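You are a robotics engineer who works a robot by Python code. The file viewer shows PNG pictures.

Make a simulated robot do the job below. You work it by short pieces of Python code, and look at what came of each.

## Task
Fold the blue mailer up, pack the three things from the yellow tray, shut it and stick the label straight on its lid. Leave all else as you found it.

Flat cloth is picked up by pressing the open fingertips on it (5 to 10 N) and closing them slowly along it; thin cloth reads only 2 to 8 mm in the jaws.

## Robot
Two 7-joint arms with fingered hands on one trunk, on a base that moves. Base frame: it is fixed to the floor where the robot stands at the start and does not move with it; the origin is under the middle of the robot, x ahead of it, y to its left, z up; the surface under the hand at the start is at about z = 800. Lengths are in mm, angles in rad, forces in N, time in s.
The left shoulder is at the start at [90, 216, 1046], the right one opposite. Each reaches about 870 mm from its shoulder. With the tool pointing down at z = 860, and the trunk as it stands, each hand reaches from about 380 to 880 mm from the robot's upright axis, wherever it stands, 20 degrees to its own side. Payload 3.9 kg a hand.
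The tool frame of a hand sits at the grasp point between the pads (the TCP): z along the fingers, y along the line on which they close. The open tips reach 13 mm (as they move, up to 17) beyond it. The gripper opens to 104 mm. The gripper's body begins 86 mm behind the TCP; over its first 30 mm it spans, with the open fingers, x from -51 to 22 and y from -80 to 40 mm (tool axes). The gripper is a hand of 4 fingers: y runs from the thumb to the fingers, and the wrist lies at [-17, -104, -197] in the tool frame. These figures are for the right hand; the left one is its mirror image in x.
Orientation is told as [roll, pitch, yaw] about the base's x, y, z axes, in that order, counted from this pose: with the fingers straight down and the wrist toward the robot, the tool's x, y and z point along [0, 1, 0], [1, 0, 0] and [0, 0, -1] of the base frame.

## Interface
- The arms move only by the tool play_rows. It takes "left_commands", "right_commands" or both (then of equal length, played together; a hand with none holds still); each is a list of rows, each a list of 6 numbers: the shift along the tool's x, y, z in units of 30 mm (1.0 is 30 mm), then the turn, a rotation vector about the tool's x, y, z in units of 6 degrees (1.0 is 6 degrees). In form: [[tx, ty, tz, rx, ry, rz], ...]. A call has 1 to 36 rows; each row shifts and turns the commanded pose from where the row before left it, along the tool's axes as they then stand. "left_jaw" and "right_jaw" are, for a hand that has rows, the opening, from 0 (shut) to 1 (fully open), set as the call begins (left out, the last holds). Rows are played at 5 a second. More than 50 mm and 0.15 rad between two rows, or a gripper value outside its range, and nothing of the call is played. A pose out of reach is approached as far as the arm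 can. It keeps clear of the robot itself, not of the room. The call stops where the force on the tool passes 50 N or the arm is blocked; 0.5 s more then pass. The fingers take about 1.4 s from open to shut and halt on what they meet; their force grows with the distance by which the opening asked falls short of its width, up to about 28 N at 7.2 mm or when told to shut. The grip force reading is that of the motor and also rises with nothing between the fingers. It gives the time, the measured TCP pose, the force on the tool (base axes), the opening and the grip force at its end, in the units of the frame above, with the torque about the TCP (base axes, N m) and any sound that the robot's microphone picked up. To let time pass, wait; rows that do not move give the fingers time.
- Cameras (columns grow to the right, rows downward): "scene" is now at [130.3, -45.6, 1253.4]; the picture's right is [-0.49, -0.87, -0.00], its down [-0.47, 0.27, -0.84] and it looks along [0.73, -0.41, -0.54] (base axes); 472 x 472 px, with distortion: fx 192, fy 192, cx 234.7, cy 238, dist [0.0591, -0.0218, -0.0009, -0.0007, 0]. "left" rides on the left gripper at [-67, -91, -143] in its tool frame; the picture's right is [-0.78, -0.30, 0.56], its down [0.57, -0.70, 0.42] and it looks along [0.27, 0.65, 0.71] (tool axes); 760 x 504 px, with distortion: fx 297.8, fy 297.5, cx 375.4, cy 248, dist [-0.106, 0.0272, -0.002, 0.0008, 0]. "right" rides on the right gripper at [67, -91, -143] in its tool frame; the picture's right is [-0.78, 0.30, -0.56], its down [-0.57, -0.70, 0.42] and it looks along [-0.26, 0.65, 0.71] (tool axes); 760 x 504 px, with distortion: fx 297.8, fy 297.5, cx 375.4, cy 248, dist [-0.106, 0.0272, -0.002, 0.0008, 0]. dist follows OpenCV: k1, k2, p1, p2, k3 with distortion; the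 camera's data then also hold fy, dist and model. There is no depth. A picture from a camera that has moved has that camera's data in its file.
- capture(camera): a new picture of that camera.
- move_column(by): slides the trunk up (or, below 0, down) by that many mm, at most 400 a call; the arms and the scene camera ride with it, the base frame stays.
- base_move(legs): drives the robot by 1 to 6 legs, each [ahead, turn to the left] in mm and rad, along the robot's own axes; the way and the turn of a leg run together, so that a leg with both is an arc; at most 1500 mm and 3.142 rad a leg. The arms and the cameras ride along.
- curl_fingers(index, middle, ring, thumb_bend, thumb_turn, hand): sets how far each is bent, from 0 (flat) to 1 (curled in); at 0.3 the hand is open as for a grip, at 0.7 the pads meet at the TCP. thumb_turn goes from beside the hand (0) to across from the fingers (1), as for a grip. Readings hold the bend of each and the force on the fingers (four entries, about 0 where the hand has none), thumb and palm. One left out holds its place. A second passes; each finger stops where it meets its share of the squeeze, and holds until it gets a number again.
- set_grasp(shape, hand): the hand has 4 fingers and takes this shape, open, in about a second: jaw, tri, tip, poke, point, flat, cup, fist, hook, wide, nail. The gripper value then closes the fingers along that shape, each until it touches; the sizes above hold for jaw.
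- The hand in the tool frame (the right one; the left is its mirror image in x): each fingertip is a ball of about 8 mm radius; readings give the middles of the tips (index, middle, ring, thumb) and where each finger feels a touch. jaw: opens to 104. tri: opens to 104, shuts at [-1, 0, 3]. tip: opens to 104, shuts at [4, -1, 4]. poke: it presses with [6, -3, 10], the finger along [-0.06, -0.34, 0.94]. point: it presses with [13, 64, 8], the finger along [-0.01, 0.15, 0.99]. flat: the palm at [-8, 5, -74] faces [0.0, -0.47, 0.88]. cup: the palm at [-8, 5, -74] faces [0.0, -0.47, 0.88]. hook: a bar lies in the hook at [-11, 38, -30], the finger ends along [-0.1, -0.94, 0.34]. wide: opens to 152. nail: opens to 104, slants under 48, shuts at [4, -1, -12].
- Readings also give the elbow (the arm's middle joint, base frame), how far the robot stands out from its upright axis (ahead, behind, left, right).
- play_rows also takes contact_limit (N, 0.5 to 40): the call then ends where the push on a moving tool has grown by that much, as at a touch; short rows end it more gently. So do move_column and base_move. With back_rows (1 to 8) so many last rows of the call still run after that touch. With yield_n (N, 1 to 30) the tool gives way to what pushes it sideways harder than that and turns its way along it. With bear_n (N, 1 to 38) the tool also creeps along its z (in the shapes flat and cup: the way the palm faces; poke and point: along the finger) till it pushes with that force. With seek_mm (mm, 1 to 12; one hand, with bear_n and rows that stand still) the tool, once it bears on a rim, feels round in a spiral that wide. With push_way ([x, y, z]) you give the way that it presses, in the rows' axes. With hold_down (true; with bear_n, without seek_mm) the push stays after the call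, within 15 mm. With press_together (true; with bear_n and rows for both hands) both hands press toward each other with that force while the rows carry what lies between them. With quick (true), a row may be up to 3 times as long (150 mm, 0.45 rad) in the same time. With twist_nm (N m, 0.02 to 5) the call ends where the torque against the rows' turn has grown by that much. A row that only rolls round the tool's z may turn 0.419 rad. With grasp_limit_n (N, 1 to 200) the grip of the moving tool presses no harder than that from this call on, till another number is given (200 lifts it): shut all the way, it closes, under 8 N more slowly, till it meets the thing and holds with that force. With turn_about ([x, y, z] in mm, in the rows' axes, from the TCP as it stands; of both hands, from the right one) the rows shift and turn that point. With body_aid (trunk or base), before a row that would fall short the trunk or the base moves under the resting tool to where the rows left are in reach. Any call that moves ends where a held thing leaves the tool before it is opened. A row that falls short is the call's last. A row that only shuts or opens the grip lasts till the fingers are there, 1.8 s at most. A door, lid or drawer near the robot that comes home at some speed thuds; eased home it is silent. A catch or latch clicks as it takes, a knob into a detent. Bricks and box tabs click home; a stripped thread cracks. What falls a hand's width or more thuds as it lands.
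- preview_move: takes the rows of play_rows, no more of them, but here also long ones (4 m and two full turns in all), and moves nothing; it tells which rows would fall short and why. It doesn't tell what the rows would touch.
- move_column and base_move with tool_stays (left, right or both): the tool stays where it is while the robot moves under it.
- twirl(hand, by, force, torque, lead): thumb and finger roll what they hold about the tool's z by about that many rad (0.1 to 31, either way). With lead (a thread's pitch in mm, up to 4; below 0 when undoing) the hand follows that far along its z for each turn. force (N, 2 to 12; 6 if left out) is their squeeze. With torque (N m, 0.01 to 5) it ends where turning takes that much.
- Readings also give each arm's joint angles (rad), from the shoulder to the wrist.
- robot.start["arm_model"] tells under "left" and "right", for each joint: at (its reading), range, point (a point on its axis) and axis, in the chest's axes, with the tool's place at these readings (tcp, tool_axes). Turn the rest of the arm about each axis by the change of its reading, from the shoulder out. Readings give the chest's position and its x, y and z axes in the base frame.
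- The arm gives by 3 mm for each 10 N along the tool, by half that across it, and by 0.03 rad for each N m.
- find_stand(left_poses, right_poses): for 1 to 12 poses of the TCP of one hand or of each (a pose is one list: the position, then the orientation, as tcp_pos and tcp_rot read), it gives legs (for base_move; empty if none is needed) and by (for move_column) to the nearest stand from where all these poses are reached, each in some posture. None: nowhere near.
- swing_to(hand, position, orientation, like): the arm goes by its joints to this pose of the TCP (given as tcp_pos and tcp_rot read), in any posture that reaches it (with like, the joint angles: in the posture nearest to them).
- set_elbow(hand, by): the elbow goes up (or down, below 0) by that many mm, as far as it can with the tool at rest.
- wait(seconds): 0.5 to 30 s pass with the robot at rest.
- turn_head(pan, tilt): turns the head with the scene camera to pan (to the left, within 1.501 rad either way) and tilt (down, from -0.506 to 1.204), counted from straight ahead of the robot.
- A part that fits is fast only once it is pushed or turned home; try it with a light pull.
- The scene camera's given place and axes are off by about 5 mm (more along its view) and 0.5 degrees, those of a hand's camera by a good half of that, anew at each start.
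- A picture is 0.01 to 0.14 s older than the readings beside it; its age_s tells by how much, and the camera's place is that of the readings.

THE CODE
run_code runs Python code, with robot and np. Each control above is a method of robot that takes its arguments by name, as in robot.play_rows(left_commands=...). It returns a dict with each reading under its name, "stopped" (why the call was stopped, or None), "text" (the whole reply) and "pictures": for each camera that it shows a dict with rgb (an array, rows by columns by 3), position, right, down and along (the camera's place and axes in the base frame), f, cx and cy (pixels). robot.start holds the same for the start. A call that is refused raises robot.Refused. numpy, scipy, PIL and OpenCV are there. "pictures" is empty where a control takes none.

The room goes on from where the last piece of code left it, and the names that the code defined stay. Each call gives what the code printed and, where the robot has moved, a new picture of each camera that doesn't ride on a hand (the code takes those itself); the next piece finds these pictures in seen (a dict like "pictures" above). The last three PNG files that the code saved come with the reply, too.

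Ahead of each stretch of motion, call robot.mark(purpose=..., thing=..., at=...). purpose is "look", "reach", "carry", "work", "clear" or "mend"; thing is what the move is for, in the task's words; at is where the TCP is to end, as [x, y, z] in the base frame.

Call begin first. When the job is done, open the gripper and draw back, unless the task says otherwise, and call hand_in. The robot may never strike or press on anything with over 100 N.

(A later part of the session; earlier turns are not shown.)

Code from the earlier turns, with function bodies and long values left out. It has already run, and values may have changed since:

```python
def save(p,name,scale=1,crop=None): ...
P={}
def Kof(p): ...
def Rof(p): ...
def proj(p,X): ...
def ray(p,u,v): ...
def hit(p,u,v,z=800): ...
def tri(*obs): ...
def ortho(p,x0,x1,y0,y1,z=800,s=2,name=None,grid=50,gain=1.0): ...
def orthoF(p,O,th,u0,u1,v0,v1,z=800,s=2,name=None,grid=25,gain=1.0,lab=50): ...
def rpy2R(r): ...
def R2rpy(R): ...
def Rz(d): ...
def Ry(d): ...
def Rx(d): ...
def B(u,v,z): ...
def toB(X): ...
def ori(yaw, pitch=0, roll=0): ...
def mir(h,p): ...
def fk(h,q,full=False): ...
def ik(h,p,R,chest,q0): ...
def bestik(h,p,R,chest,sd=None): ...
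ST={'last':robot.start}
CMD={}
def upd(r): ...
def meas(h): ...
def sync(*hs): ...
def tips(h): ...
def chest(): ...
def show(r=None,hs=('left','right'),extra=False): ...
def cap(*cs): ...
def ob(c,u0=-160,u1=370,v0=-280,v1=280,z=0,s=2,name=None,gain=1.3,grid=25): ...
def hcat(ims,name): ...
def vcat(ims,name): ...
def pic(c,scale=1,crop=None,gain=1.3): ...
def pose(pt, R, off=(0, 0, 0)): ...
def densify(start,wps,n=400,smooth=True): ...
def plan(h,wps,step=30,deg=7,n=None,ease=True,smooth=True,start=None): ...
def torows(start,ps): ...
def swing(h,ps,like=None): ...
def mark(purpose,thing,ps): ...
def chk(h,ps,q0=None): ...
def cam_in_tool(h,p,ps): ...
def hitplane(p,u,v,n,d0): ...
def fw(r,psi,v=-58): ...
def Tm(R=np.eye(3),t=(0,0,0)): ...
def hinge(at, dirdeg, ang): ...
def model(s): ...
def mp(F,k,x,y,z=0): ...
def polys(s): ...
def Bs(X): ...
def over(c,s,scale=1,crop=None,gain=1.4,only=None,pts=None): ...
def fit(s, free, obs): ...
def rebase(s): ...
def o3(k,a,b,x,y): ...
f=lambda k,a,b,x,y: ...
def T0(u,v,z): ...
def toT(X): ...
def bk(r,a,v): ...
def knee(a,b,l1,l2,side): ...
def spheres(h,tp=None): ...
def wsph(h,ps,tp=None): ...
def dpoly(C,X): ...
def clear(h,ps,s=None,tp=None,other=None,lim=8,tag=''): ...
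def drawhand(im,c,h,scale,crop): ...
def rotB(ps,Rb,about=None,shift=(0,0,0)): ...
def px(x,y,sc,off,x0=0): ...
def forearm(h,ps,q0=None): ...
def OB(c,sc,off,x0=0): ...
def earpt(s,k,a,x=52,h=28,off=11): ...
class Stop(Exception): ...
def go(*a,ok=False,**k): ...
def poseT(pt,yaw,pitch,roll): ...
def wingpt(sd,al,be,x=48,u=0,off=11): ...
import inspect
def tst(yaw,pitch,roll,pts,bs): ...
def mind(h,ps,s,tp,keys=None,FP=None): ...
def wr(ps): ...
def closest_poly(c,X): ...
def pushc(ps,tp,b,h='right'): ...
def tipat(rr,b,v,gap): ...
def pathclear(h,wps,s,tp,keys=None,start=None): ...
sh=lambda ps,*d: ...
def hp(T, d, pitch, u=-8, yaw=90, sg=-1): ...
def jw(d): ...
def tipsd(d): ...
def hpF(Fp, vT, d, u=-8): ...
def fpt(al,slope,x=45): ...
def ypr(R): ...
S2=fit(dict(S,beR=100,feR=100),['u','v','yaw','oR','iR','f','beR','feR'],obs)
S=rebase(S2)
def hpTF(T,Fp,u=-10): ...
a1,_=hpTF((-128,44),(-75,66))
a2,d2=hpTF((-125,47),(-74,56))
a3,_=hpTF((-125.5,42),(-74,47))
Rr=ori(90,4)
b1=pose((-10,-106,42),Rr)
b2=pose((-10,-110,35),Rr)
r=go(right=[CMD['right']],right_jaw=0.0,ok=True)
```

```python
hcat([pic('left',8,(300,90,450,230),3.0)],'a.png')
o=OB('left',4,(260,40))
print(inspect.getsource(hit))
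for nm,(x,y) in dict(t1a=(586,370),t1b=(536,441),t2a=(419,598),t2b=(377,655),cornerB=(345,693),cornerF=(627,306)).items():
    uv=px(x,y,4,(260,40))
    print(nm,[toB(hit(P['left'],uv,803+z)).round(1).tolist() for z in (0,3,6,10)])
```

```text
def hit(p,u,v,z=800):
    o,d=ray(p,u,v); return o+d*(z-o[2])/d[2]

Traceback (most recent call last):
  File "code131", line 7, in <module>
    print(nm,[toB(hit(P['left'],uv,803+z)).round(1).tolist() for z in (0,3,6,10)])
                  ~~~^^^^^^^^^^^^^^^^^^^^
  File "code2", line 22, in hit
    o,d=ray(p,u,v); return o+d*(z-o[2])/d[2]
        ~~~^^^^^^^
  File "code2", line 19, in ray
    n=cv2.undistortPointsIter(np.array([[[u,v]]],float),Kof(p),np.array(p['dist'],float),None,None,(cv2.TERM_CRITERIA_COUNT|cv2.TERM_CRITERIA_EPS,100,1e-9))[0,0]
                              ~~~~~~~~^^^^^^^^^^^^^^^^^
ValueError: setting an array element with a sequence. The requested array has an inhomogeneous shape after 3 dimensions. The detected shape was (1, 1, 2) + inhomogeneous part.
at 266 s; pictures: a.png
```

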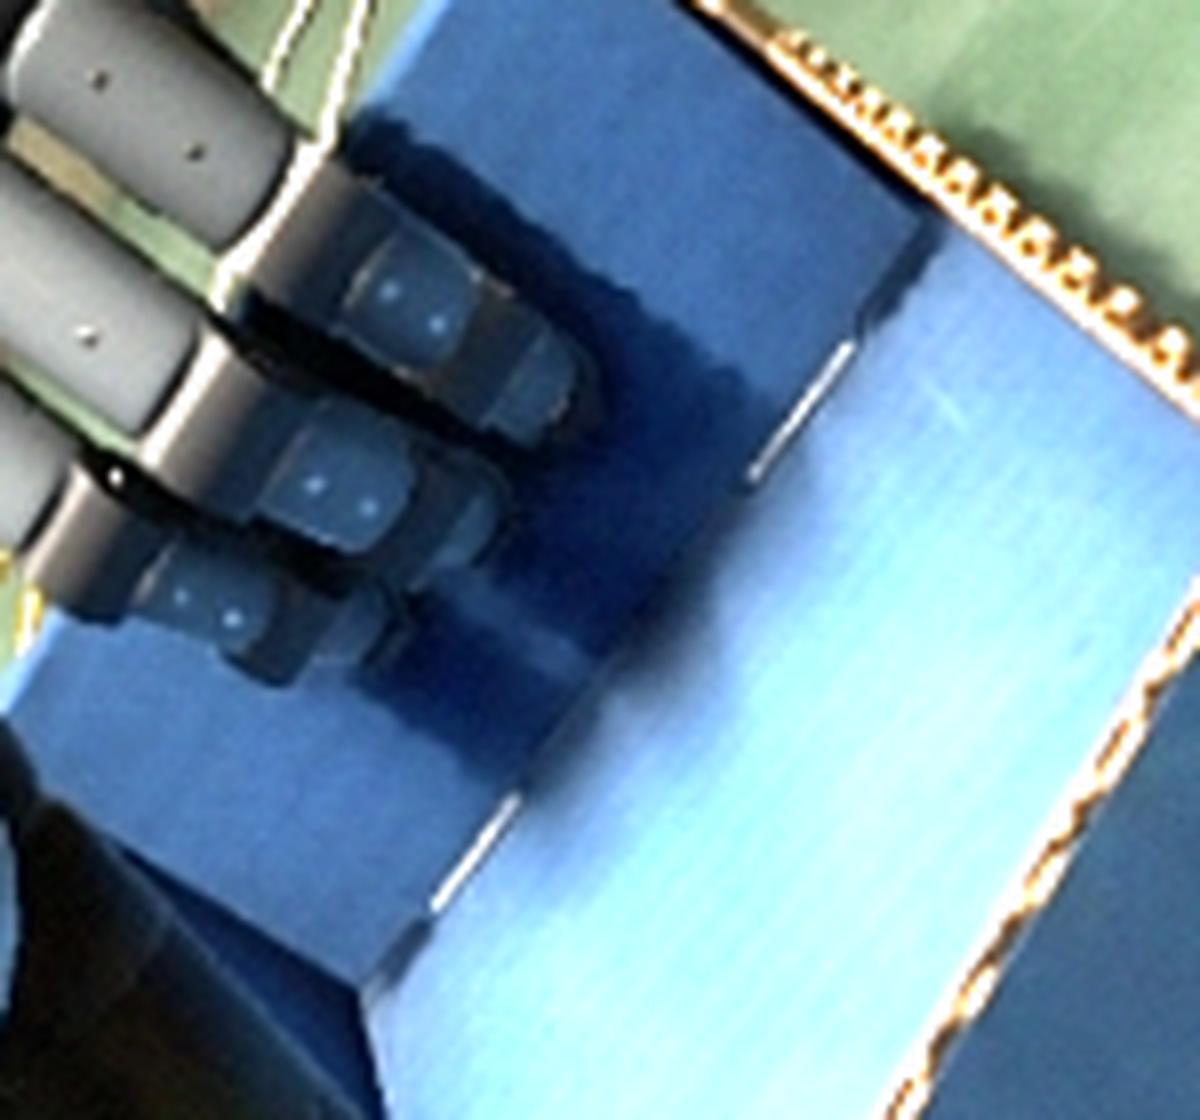

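```python
for nm,(x,y) in dict(t1a=(852,348),t1b=(755,480),t2a=(518,798),t2b=(436,912),cornerB=(366,988),cornerF=(925,208)).items():
    uv=px(x,y,8,(300,90))
    print(nm,[toB(hit(P['left'],*uv,803+z)).round(1).tolist() for z in (0,2,4,8)])
print(ST['last'].get('right_grip force'), [k for k in ST['last'].keys()])
```

```text
t1a [[-47.5, -84.8, 0.0], [-47.8, -80.4, 2.0], [-48.2, -75.9, 4.0], [-49.0, -67.0, 8.0]]
t1b [[-25.5, -84.6, 0.0], [-26.2, -80.2, 2.0], [-26.9, -75.7, 4.0], [-28.3, -66.8, 8.0]]
t2a [[32.4, -85.5, 0.0], [30.9, -81.1, 2.0], [29.4, -76.6, 4.0], [26.3, -67.7, 8.0]]
t2b [[54.6, -85.2, 0.0], [52.8, -80.7, 2.0], [50.9, -76.3, 4.0], [47.2, -67.3, 8.0]]
cornerB [[73.4, -89.7, 0.0], [71.3, -85.2, 2.0], [69.2, -80.7, 4.0], [65.0, -71.6, 8.0]]
cornerF [[-67.3, -93.1, 0.0], [-67.4, -88.5, 2.0], [-67.5, -83.9, 4.0], [-67.7, -74.8, 8.0]]
None ['stopped', 'text', 'time_s', 'left_tcp_pos', 'left_tcp_rot', 'left_wrist_force', 'left_moment', 'left_grip_width', 'left_finger_force', 'left_shape', 'left_bend', 'left_finger forces', 'left_fingertips', 'left_joint angles', 'left_elbow', 'right_tcp_pos', 'right_tcp_rot', 'right_wrist_force', 'right_moment', 'right_grip_width', 'right_finger_force', 'right_shape', 'right_bend', 'right_finger forces', 'right_fingertips', 'right_joint angles', 'right_elbow', 'trunk travel left (down, up)', 'robot x, y, heading', 'stands out', 'chest position', 'chest axes', 'head pan, tilt', 'pictures', 'arm_model', "left joints allow a turn about the tool's z of", "right joints allow a turn about the tool's z of", 'left_touch', 'stopped in row 5 (left hand)', 'left_mean force', 'right_mean force', 'right_touch', 'taken', 'right hand out of reach, approached as far as the arm can', 'stopped in row 6 (left hand)', 'stopped in row 6 (right hand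)', 'stopped in row 4 (right hand)']
at 266 s; pictures: none, as the robot has not moved
```

```python
b3=pose((-10,-111,10),ori(90,4))
clear('right',sh(b3,0,0,4),dict(S,iR=163),None,lim=14)
mark('work','right side wall of the blue mailer',b3)
r=go(right=[b3],step=4,contact_limit=32)
def snd(r): print('SOUND:',[l for l in r['text'].split('\n') if any(w in l.lower() for w in ('sound','click','heard','thud','crack'))])
snd(r);show(None,('left',))
cap();hcat([pic('left',5,(270,60,500,250),3.0)],'a.png');hcat([over('right',S,1.5,None,1.7,only=['base','b','oR','f'])],'c.png')
```

```text
right [ -10. -111.   14.] ['table:thumb 6', 'base:middle2 3', 'feR:thumb -3', 'beR:thumb 6', 'oR:thumb -6', 'sR:thenar 3', 'iR:middle2 -9']
t 267.7 stopped: stopped in row 8 (right hand): the force on the tool changed by as much as was asked; the commanded pose now lies on the row's line, as far along as the tool got
   left_touch : [[-5.8, -3.3, 3.3], [12.3, -0.4, 1.9], [30.3, 1.0, 0.6], [-1.1, -5.7, 3.0]]
   right_touch : [[8.7, 19.0, 5.8], [-12.2, 17.7, 4.7], [-31.5, 17.5, 1.9], [-0.1, -1.8, 2.0]]
   right joints allow a turn about the tool's z of : [3.491, -2.269]
   stopped in row 8 (right hand) : the force on the tool changed by as much as was asked; the commanded pose now lies on the row's line, as far along as the tool got
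right tcpB [  -8.9 -111.8   35.3] err [0. 0. 0.] 0.0deg F [-1.8 -0.7  6.5] w 19.6 ff [13.8, 7.6, 4.5, 0.0, 24.6, 0.0] q [ 0.73  0.94 -0.6   1.68  1.84 -1.48 -1.17]
   tips [[-18.5, -87.6, 33.7], [3.2, -88.3, 33.1], [21.5, -88.4, 37.9], [-8.9, -118.7, 32.6]] elbow [-341. -291.  204.]
SOUND: []
left tcpB [ 24.  114.3  37.7] err [ 3.8  0.4 -2.7] 0.3deg F [-0.1 -0.2  2.2] w 0.2 ff [18.7, 4.8, 2.6, 0.1, 25.9, 0.0] q [ 0.27  0.7  -0.48  2.25  0.93 -1.15 -0.49]
   tips [[18.0, 112.3, 33.8], [35.6, 110.0, 38.5], [52.9, 108.1, 47.4], [25.1, 124.9, 33.5]] elbow [-201.  521.  100.]
at 268 s; pictures: scene, a.png, c.png
```

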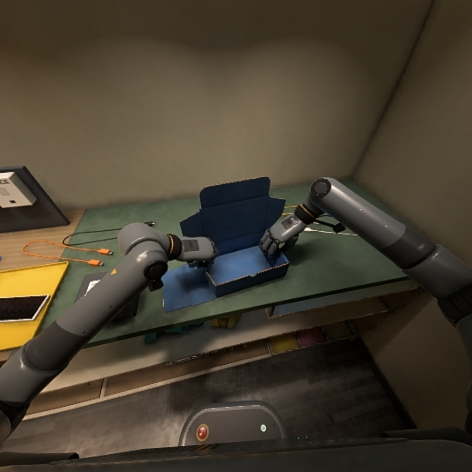

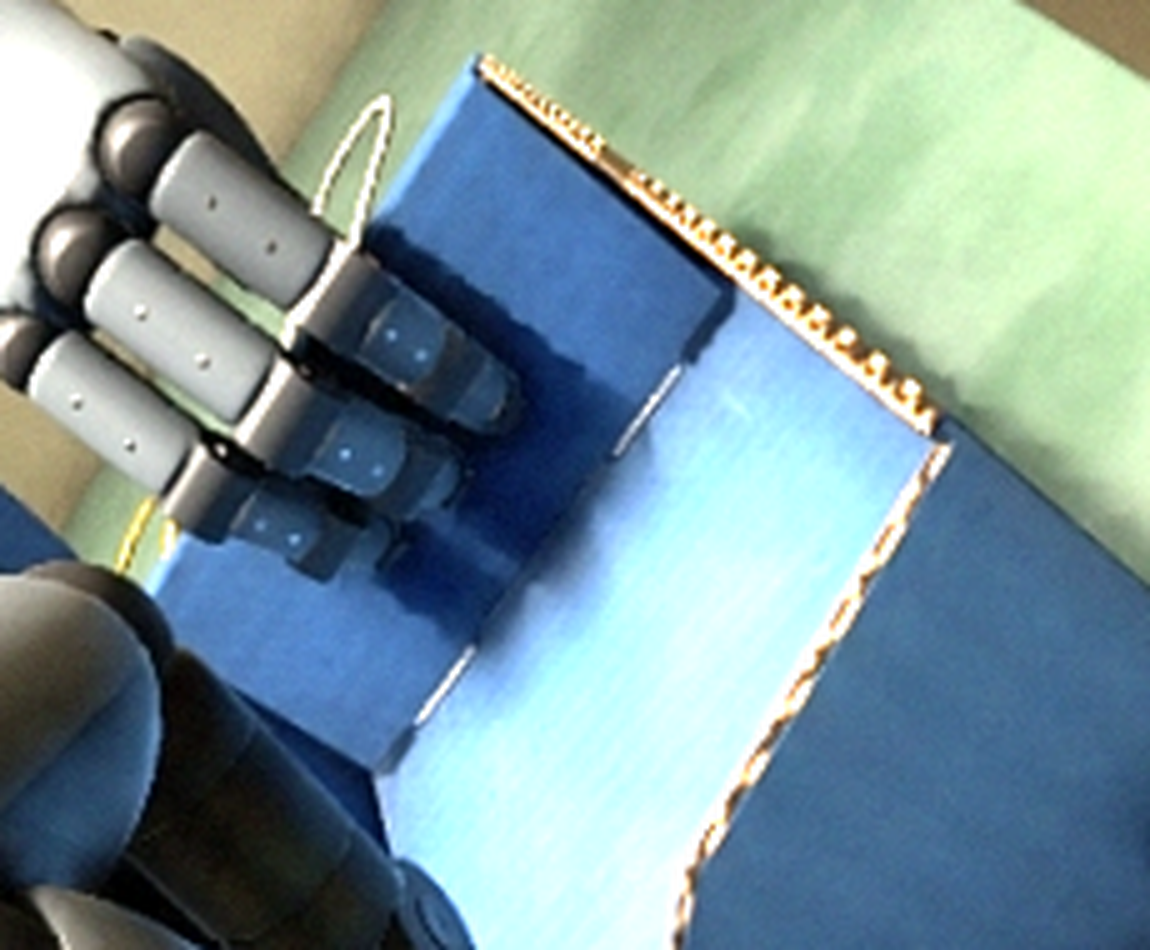

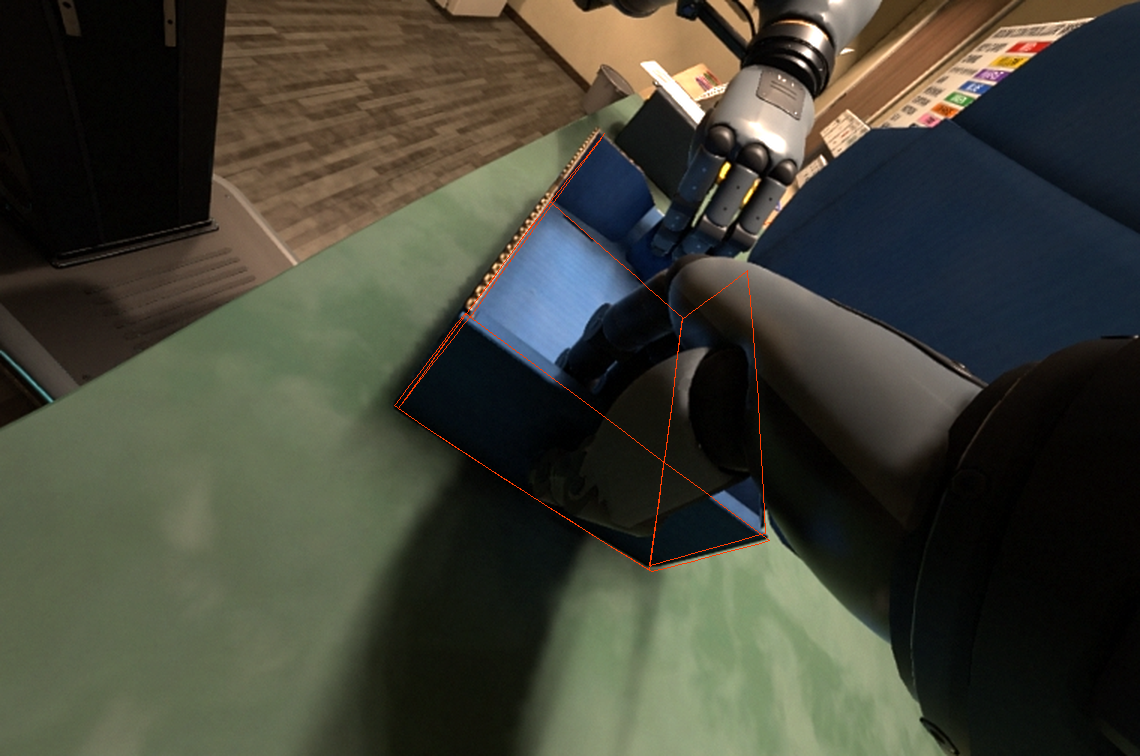

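```python
c0=pose((-10,-106,33),ori(90,3)); c1=pose((-10,-102.5,14),ori(90,2)); c2=pose((-10,-108,13.5),ori(90,2))
mark('work','right side wall of the blue mailer',c2)
go(right=plan('right',[c0],n=2,ease=False)+plan('right',[c1],step=6,start=c0),raw=True,right_jaw=0.31,ok=True)
cap('left');hcat([pic('left',5,(270,60,500,250),3.0)],'b.png')
r=go(right=[c2],n=2,right_jaw=0.0,hold=6,ok=True);snd(r)
cap();hcat([pic('left',5,(270,60,500,250),3.0)],'a.png');hcat([over('right',S,1.5,None,1.7,only=['base','b','oR','f'])],'c.png')
```

```text
t 269.7 stopped: None
   left_touch : [[-6.2, -3.4, 2.6], [12.8, -2.1, 2.2], [30.7, -0.1, -0.2], [-1.0, -5.8, 3.4]]
   right_touch : [[13.0, 29.4, 11.1], [-14.0, 27.8, 10.9], [-31.7, 23.0, 3.1], None]
   right joints allow a turn about the tool's z of : [2.618, -2.269]
right tcpB [ -11.7 -101.7   11. ] err [-1.7  0.8 -3. ] 0.9deg F [-0.3  0.6  4. ] w 40.4 ff [1.6, 2.2, 0.4, 0.0, 0.0, 0.1] q [ 0.72  0.92 -0.65  1.71  1.77 -1.44 -1.12]
   tips [[-20.9, -70.5, 7.2], [-0.9, -70.7, 7.0], [20.8, -71.7, 11.5], [-11.9, -127.1, 7.5]] elbow [-340. -287.  199.]
t 272.4 stopped: None
   left_mean force : [-0.44, -0.04, 2.33]
   left_touch : [[-6.4, -2.7, 2.6], [12.0, -1.8, 2.8], [29.6, 0.2, -1.3], [-1.0, -5.9, 3.7]]
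   right_mean force : [0.34, 0.68, 3.51]
   right_touch : [[10.9, 21.1, 7.9], [-12.7, 20.6, 7.8], [-32.0, 17.8, -0.6], [0.1, -1.8, 1.2]]
   right joints allow a turn about the tool's z of : [2.618, -2.269]
right tcpB [ -11.6 -108.9   10.3] err [-1.6 -0.9 -3.2] 1.0deg F [-0.6 -3.2  4. ] w 24.2 ff [14.6, 5.5, 1.4, 0.0, 19.4, 0.1] q [ 0.72  0.92 -0.65  1.7   1.77 -1.45 -1.13]
   tips [[-20.5, -85.3, 8.0], [-0.2, -85.1, 8.9], [20.2, -85.5, 11.1], [-11.7, -116.4, 9.3]] elbow [-337. -289.  198.]
SOUND: []
at 273 s; pictures: scene, b.png, a.png, c.png
```

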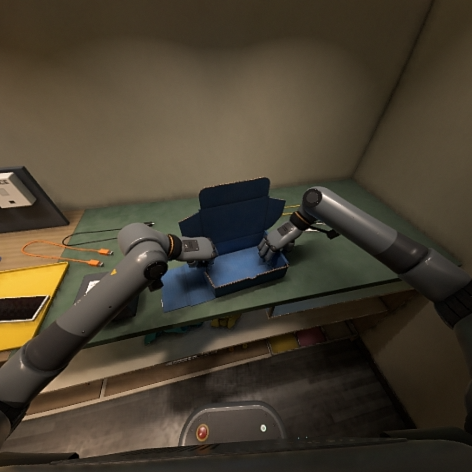

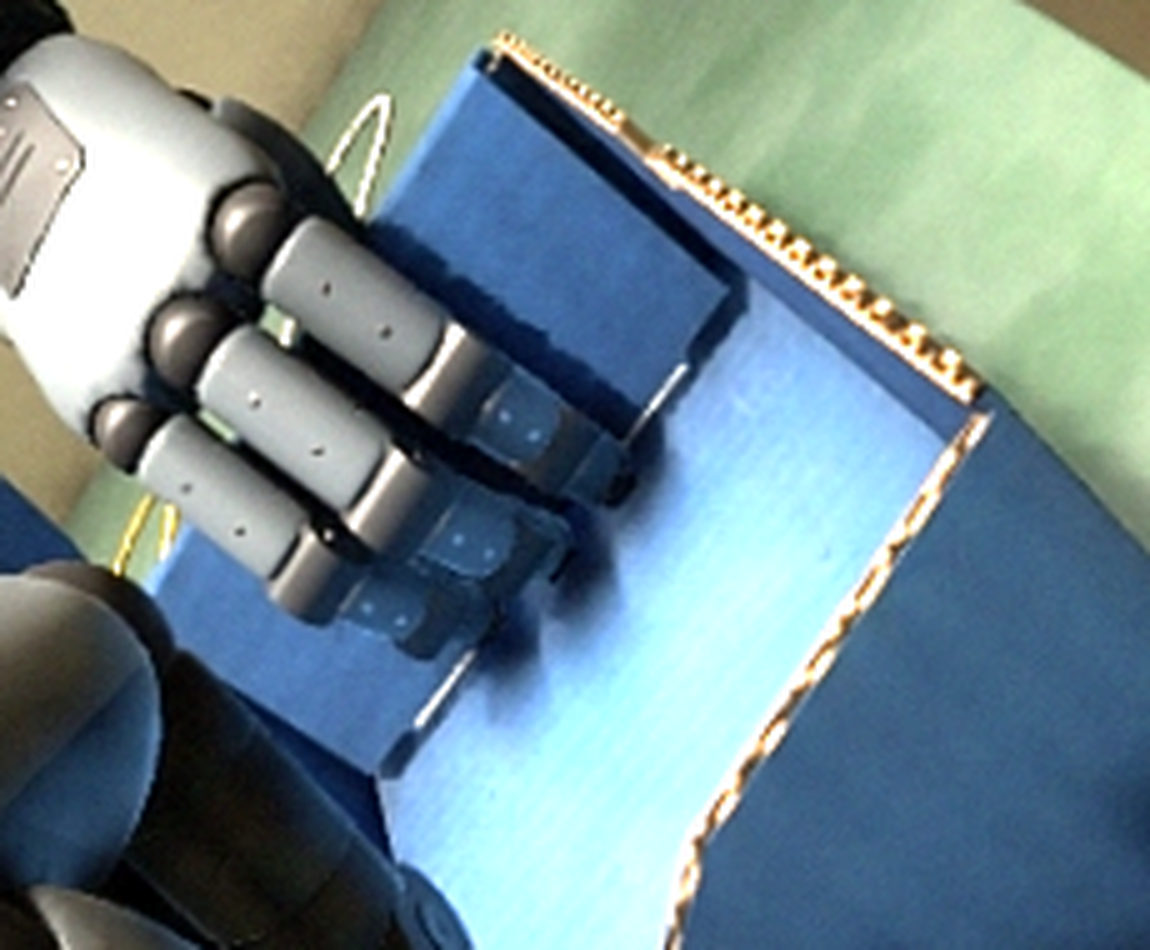

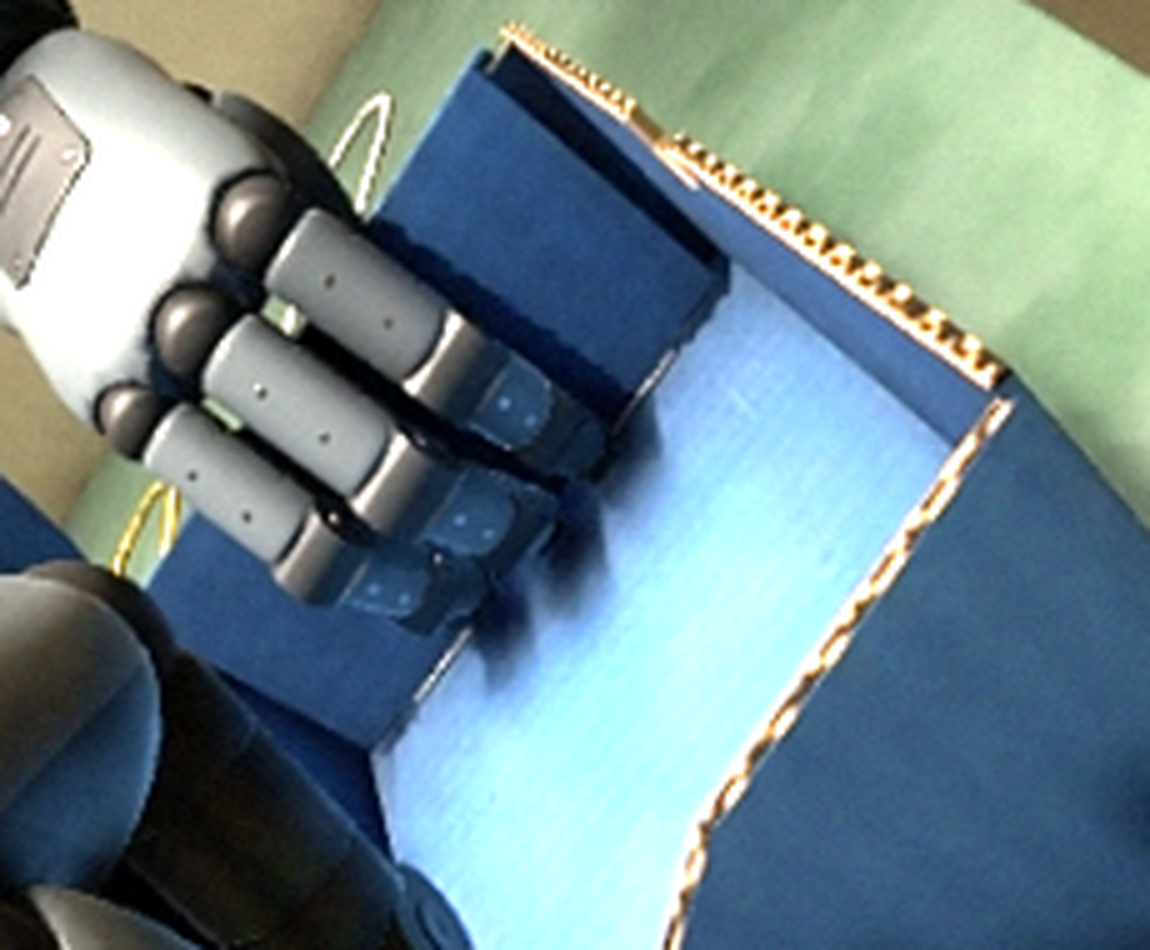

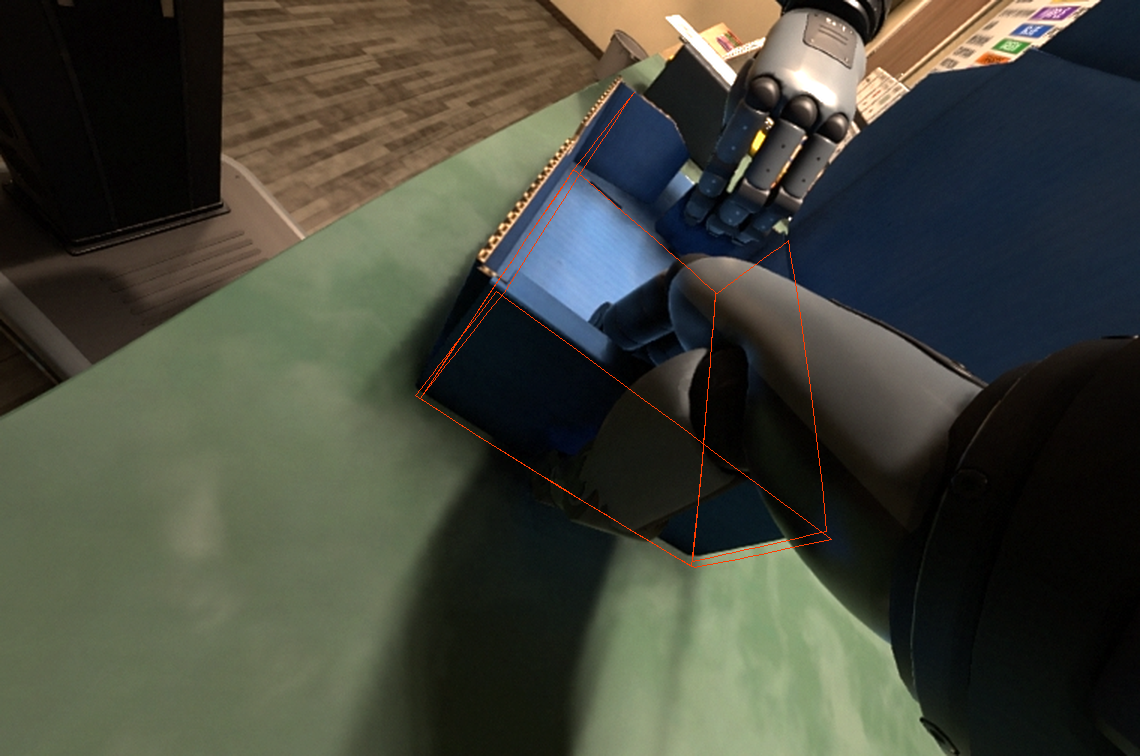

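```python
sync('right')
d1=rotB(CMD['right'],Rx(7),about=(-10,-111,9),shift=(0,-1,0))
print(toB(d1[0]),ypr(d1[1]))
r=go(right=[d1],n=4,hold=3,ok=True);snd(r);show(None,('left',))
cap();hcat([pic('left',5,(270,60,500,250),3.0)],'a.png');hcat([over('right',S,1.5,None,1.7,only=['base','b','oR','f'])],'c.png')
```

```text
[ -11.6 -110.    10.6] (np.float64(89.4), np.float64(8.7), np.float64(0.9))
t 274.6 stopped: None
   left_mean force : [1.02, 2.08, 2.42]
   left_touch : [[-7.1, -2.7, 3.3], [10.5, -3.2, 1.1], [28.9, -3.2, -1.7], [-1.6, -6.1, 2.9]]
   right_mean force : [-1.07, -1.99, 0.14]
   right_touch : [[8.5, 14.0, 2.5], [-11.0, 13.5, 2.0], [-30.5, 14.3, -1.0], [0.0, 5.2, 0.6]]
   right joints allow a turn about the tool's z of : [3.665, -2.094]
right tcpB [ -11.4 -109.6   10.3] err [ 0.2  0.4 -0.3] 0.7deg F [-1.1 -1.5  0.3] w 14.7 ff [11.4, 4.1, 2.7, 0.1, 20.6, 0.0] q [ 0.68  0.91 -0.59  1.64  1.86 -1.45 -1.21]
   tips [[-19.1, -91.1, 9.8], [-0.5, -90.1, 10.2], [19.4, -90.4, 13.6], [-11.6, -110.8, 10.4]] elbow [-346. -290.  188.]
SOUND: []
left tcpB [ 24.3 112.3  40.3] err [ 4.1 -1.7 -0.1] 0.3deg F [1.2 1.9 2.4] w 0.2 ff [20.8, 2.0, 1.6, 0.0, 26.2, 0.1] q [ 0.27  0.7  -0.48  2.25  0.93 -1.15 -0.48]
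   tips [[18.0, 110.5, 34.5], [35.8, 108.9, 42.1], [52.8, 108.8, 49.9], [24.5, 122.8, 36.4]] elbow [-201.  522.   99.]
at 275 s; pictures: scene, a.png, c.png
```

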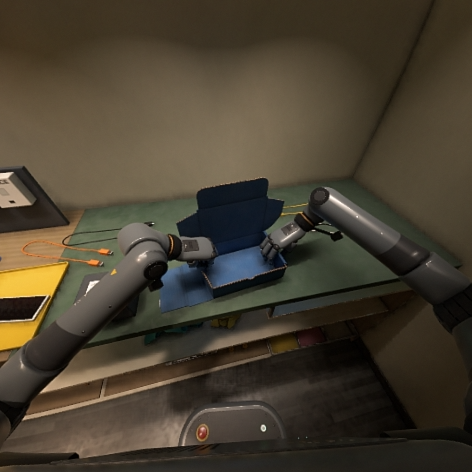

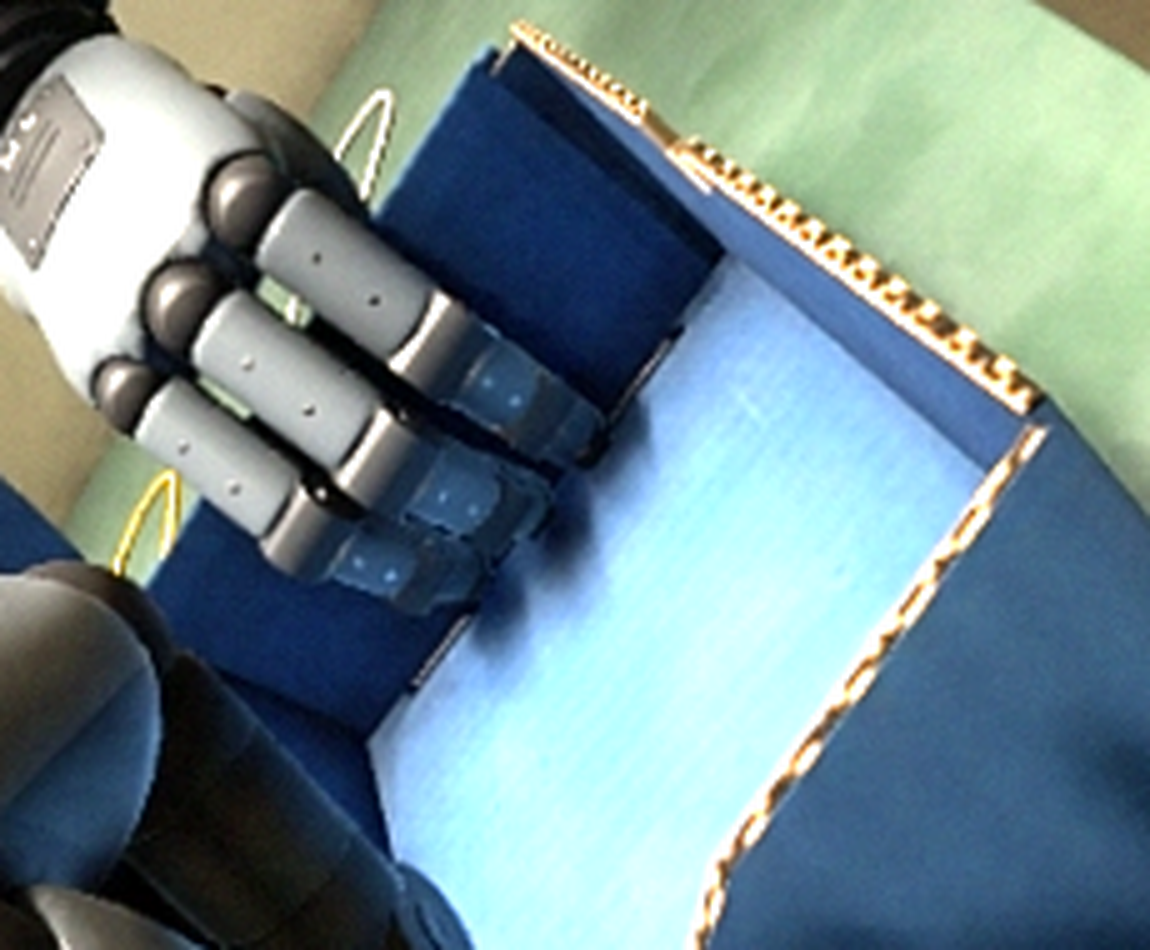

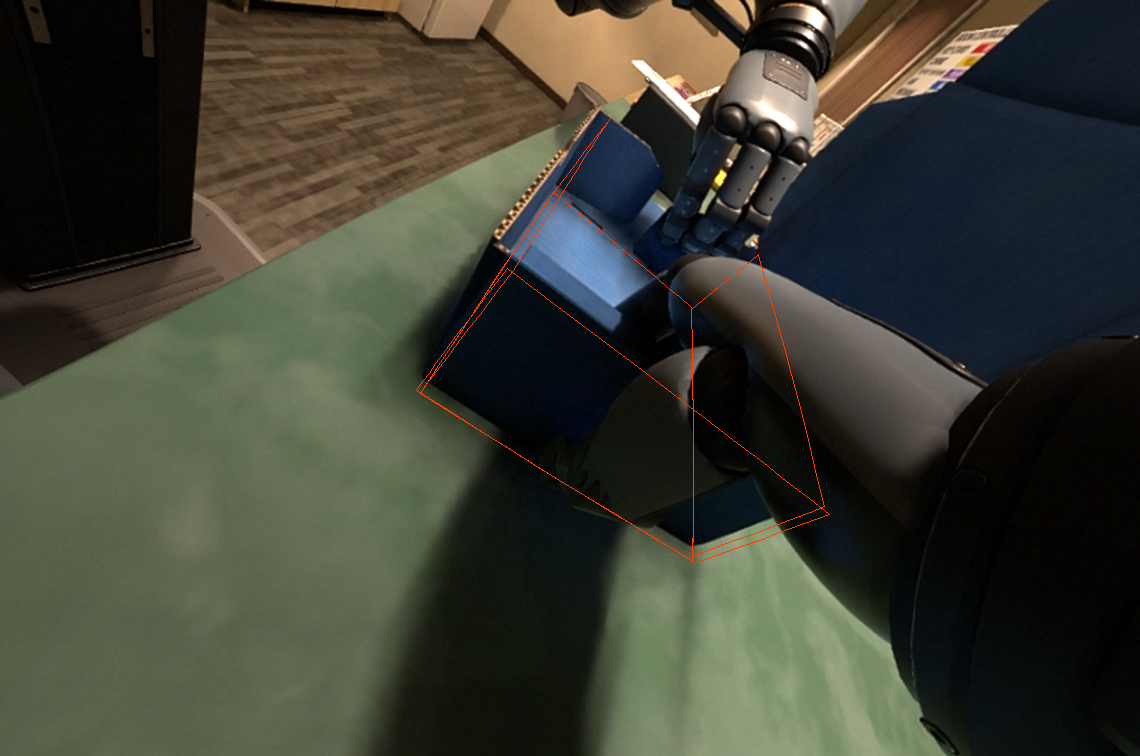

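```python
d2=rotB(CMD['right'],Rx(-10),about=(-10,-100,9),shift=(0,0,-5))
r=go(right=[d2],n=5,hold=2,ok=True);snd(r);show(None,('left',))
print([ (k,v) for k,v in r.items() if k not in ST['last'] or 'sound' in k])
cap();hcat([pic('left',5,(270,60,500,250),4.0)],'a.png');hcat([over('right',S,1.5,None,1.7,only=['base','b','oR','f'])],'c.png')
```

```text
t 276.3 stopped: None
   left_mean force : [2.02, 1.64, 1.67]
   left_touch : [[-6.7, -3.2, 3.1], [10.7, -2.7, 2.4], [28.8, -2.9, -2.3], [0.0, -6.4, 3.0]]
   right_mean force : [-2.33, -2.34, 7.14]
   right_touch : [[9.4, 15.0, 8.6], [-10.8, 13.0, 2.7], [-31.6, 13.3, -1.3], [-0.1, 2.9, 1.3]]
   right joints allow a turn about the tool's z of : [2.618, -2.269]
right tcpB [ -10.4 -107.8   10.9] err [1.2 1.8 3.6] 0.4deg F [-1.3 -2.   7.5] w 14.1 ff [17.9, 3.4, 2.2, 0.0, 20.3, 0.1] q [ 0.73  0.92 -0.67  1.72  1.73 -1.45 -1.1 ]
   tips [[-18.3, -89.6, 7.5], [0.6, -88.3, 8.9], [20.3, -89.0, 11.1], [-10.1, -110.0, 9.9]] elbow [-336. -287.  199.]
SOUND: []
left tcpB [ 24.  112.6  40.3] err [ 3.8 -1.4 -0.1] 0.4deg F [3.5 2.4 1.7] w 0.2 ff [20.7, 1.1, 1.5, 0.0, 25.6, 0.0] q [ 0.26  0.7  -0.48  2.25  0.93 -1.15 -0.48]
   tips [[17.7, 110.8, 34.5], [35.6, 108.8, 39.9], [52.5, 109.1, 49.9], [24.2, 123.1, 36.4]] elbow [-201.  522.   99.]
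[]
at 276 s; pictures: scene, a.png, c.png
```

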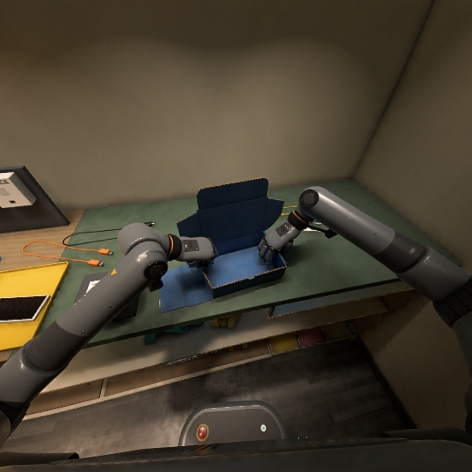

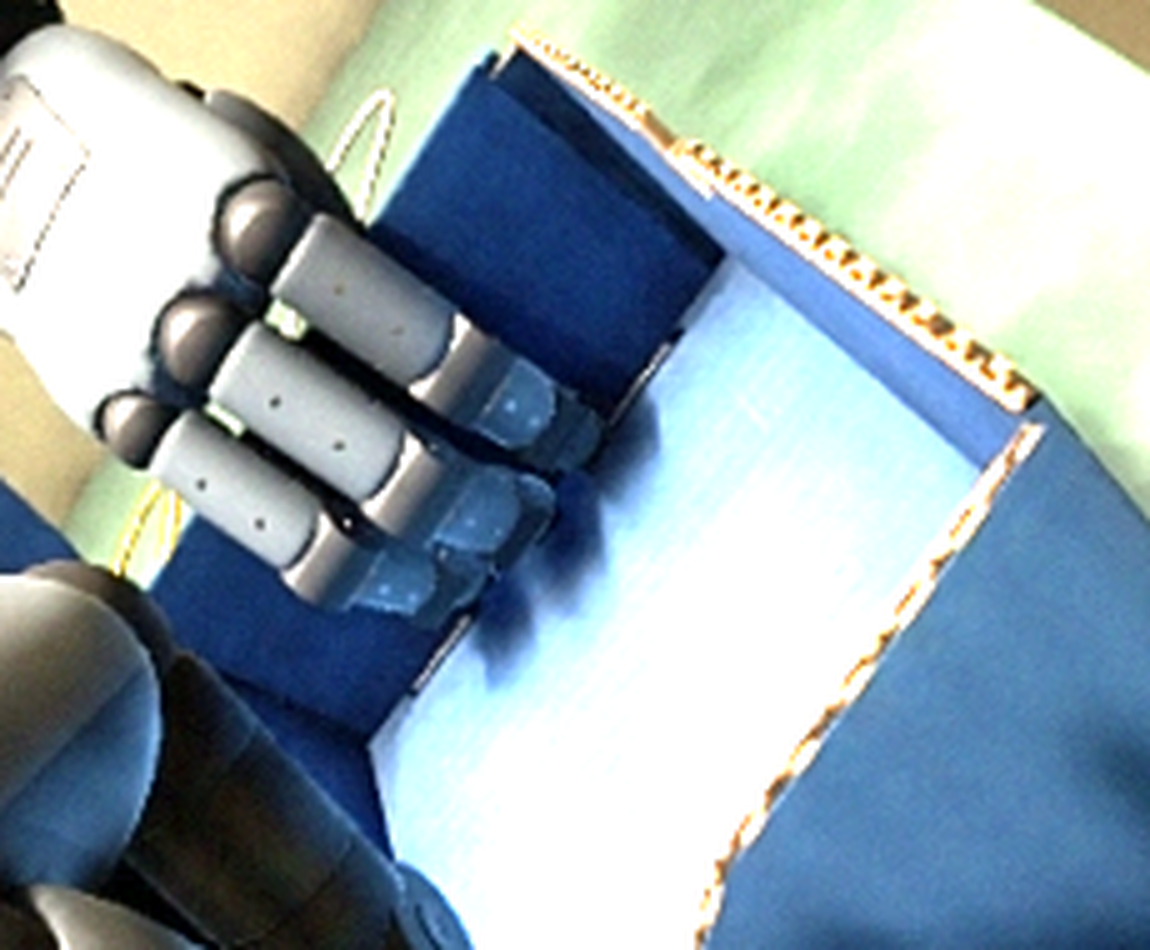

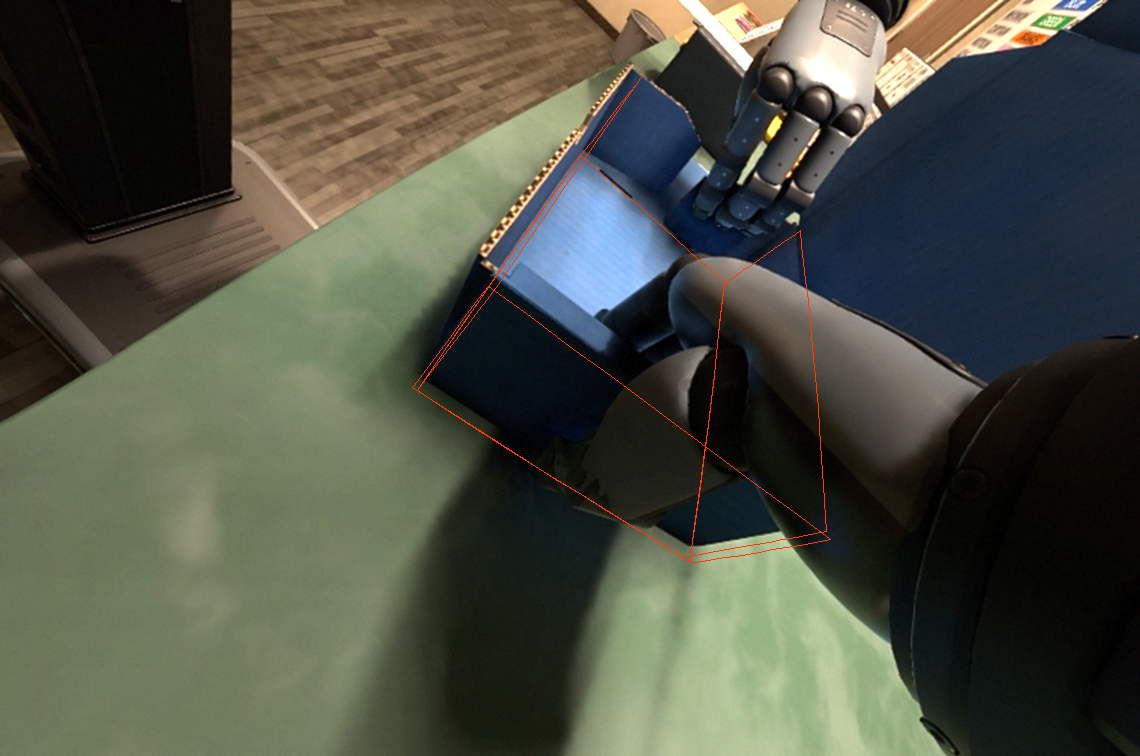

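```python
e0=pose((-10,-101,12),ori(90,0)); e1=pose((-10,-100,42),ori(90,2))
r=go(right=plan('right',[e0],n=2,ease=False)+[e0]+plan('right',[e1],step=10,start=e0),raw=True,right_jaw=0.3,ok=True);snd(r);show(None,('left',))
cap();hcat([pic('left',5,(270,60,500,250),4.0)],'a.png');hcat([over('right',S,1.5,None,1.7,only=['base','b','oR','f'])],'c.png');hcat([over('left',S,1.6,None,2.2,only=['base','oL','iL','f'])],'b.png')
```

```text
t 279.0 stopped: None
   left_touch : [[-7.2, -3.1, 3.3], [10.8, -3.0, 2.5], [30.2, -3.5, -2.2], [-1.0, -6.1, 3.1]]
   right joints allow a turn about the tool's z of : [2.618, -2.269]
right tcpB [-11.2 -98.6  41.3] err [-1.2  1.4 -0.7] 0.6deg F [ 0.  -1.   0.5] w 35.1 ff [0.0, 0.0, 0.0, 0.0, 0.1, 0.0] q [ 0.73  0.94 -0.61  1.76  1.79 -1.47 -1.08]
   tips [[-19.5, -74.7, 37.8], [-0.9, -74.7, 39.1], [20.9, -74.7, 42.6], [-11.7, -124.0, 38.8]] elbow [-338. -287.  205.]
SOUND: []
left tcpB [ 24.  112.2  40.3] err [ 3.8 -1.8 -0.1] 0.3deg F [-0.2  1.1  2.5] w 0.2 ff [20.5, 1.3, 2.0, 0.1, 24.9, 0.1] q [ 0.27  0.7  -0.48  2.25  0.93 -1.15 -0.48]
   tips [[17.7, 110.4, 34.5], [35.6, 108.4, 39.9], [52.5, 108.7, 49.8], [24.8, 122.3, 36.5]] elbow [-201.  522.   99.]
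at 279 s; pictures: scene, a.png, c.png, b.png
```

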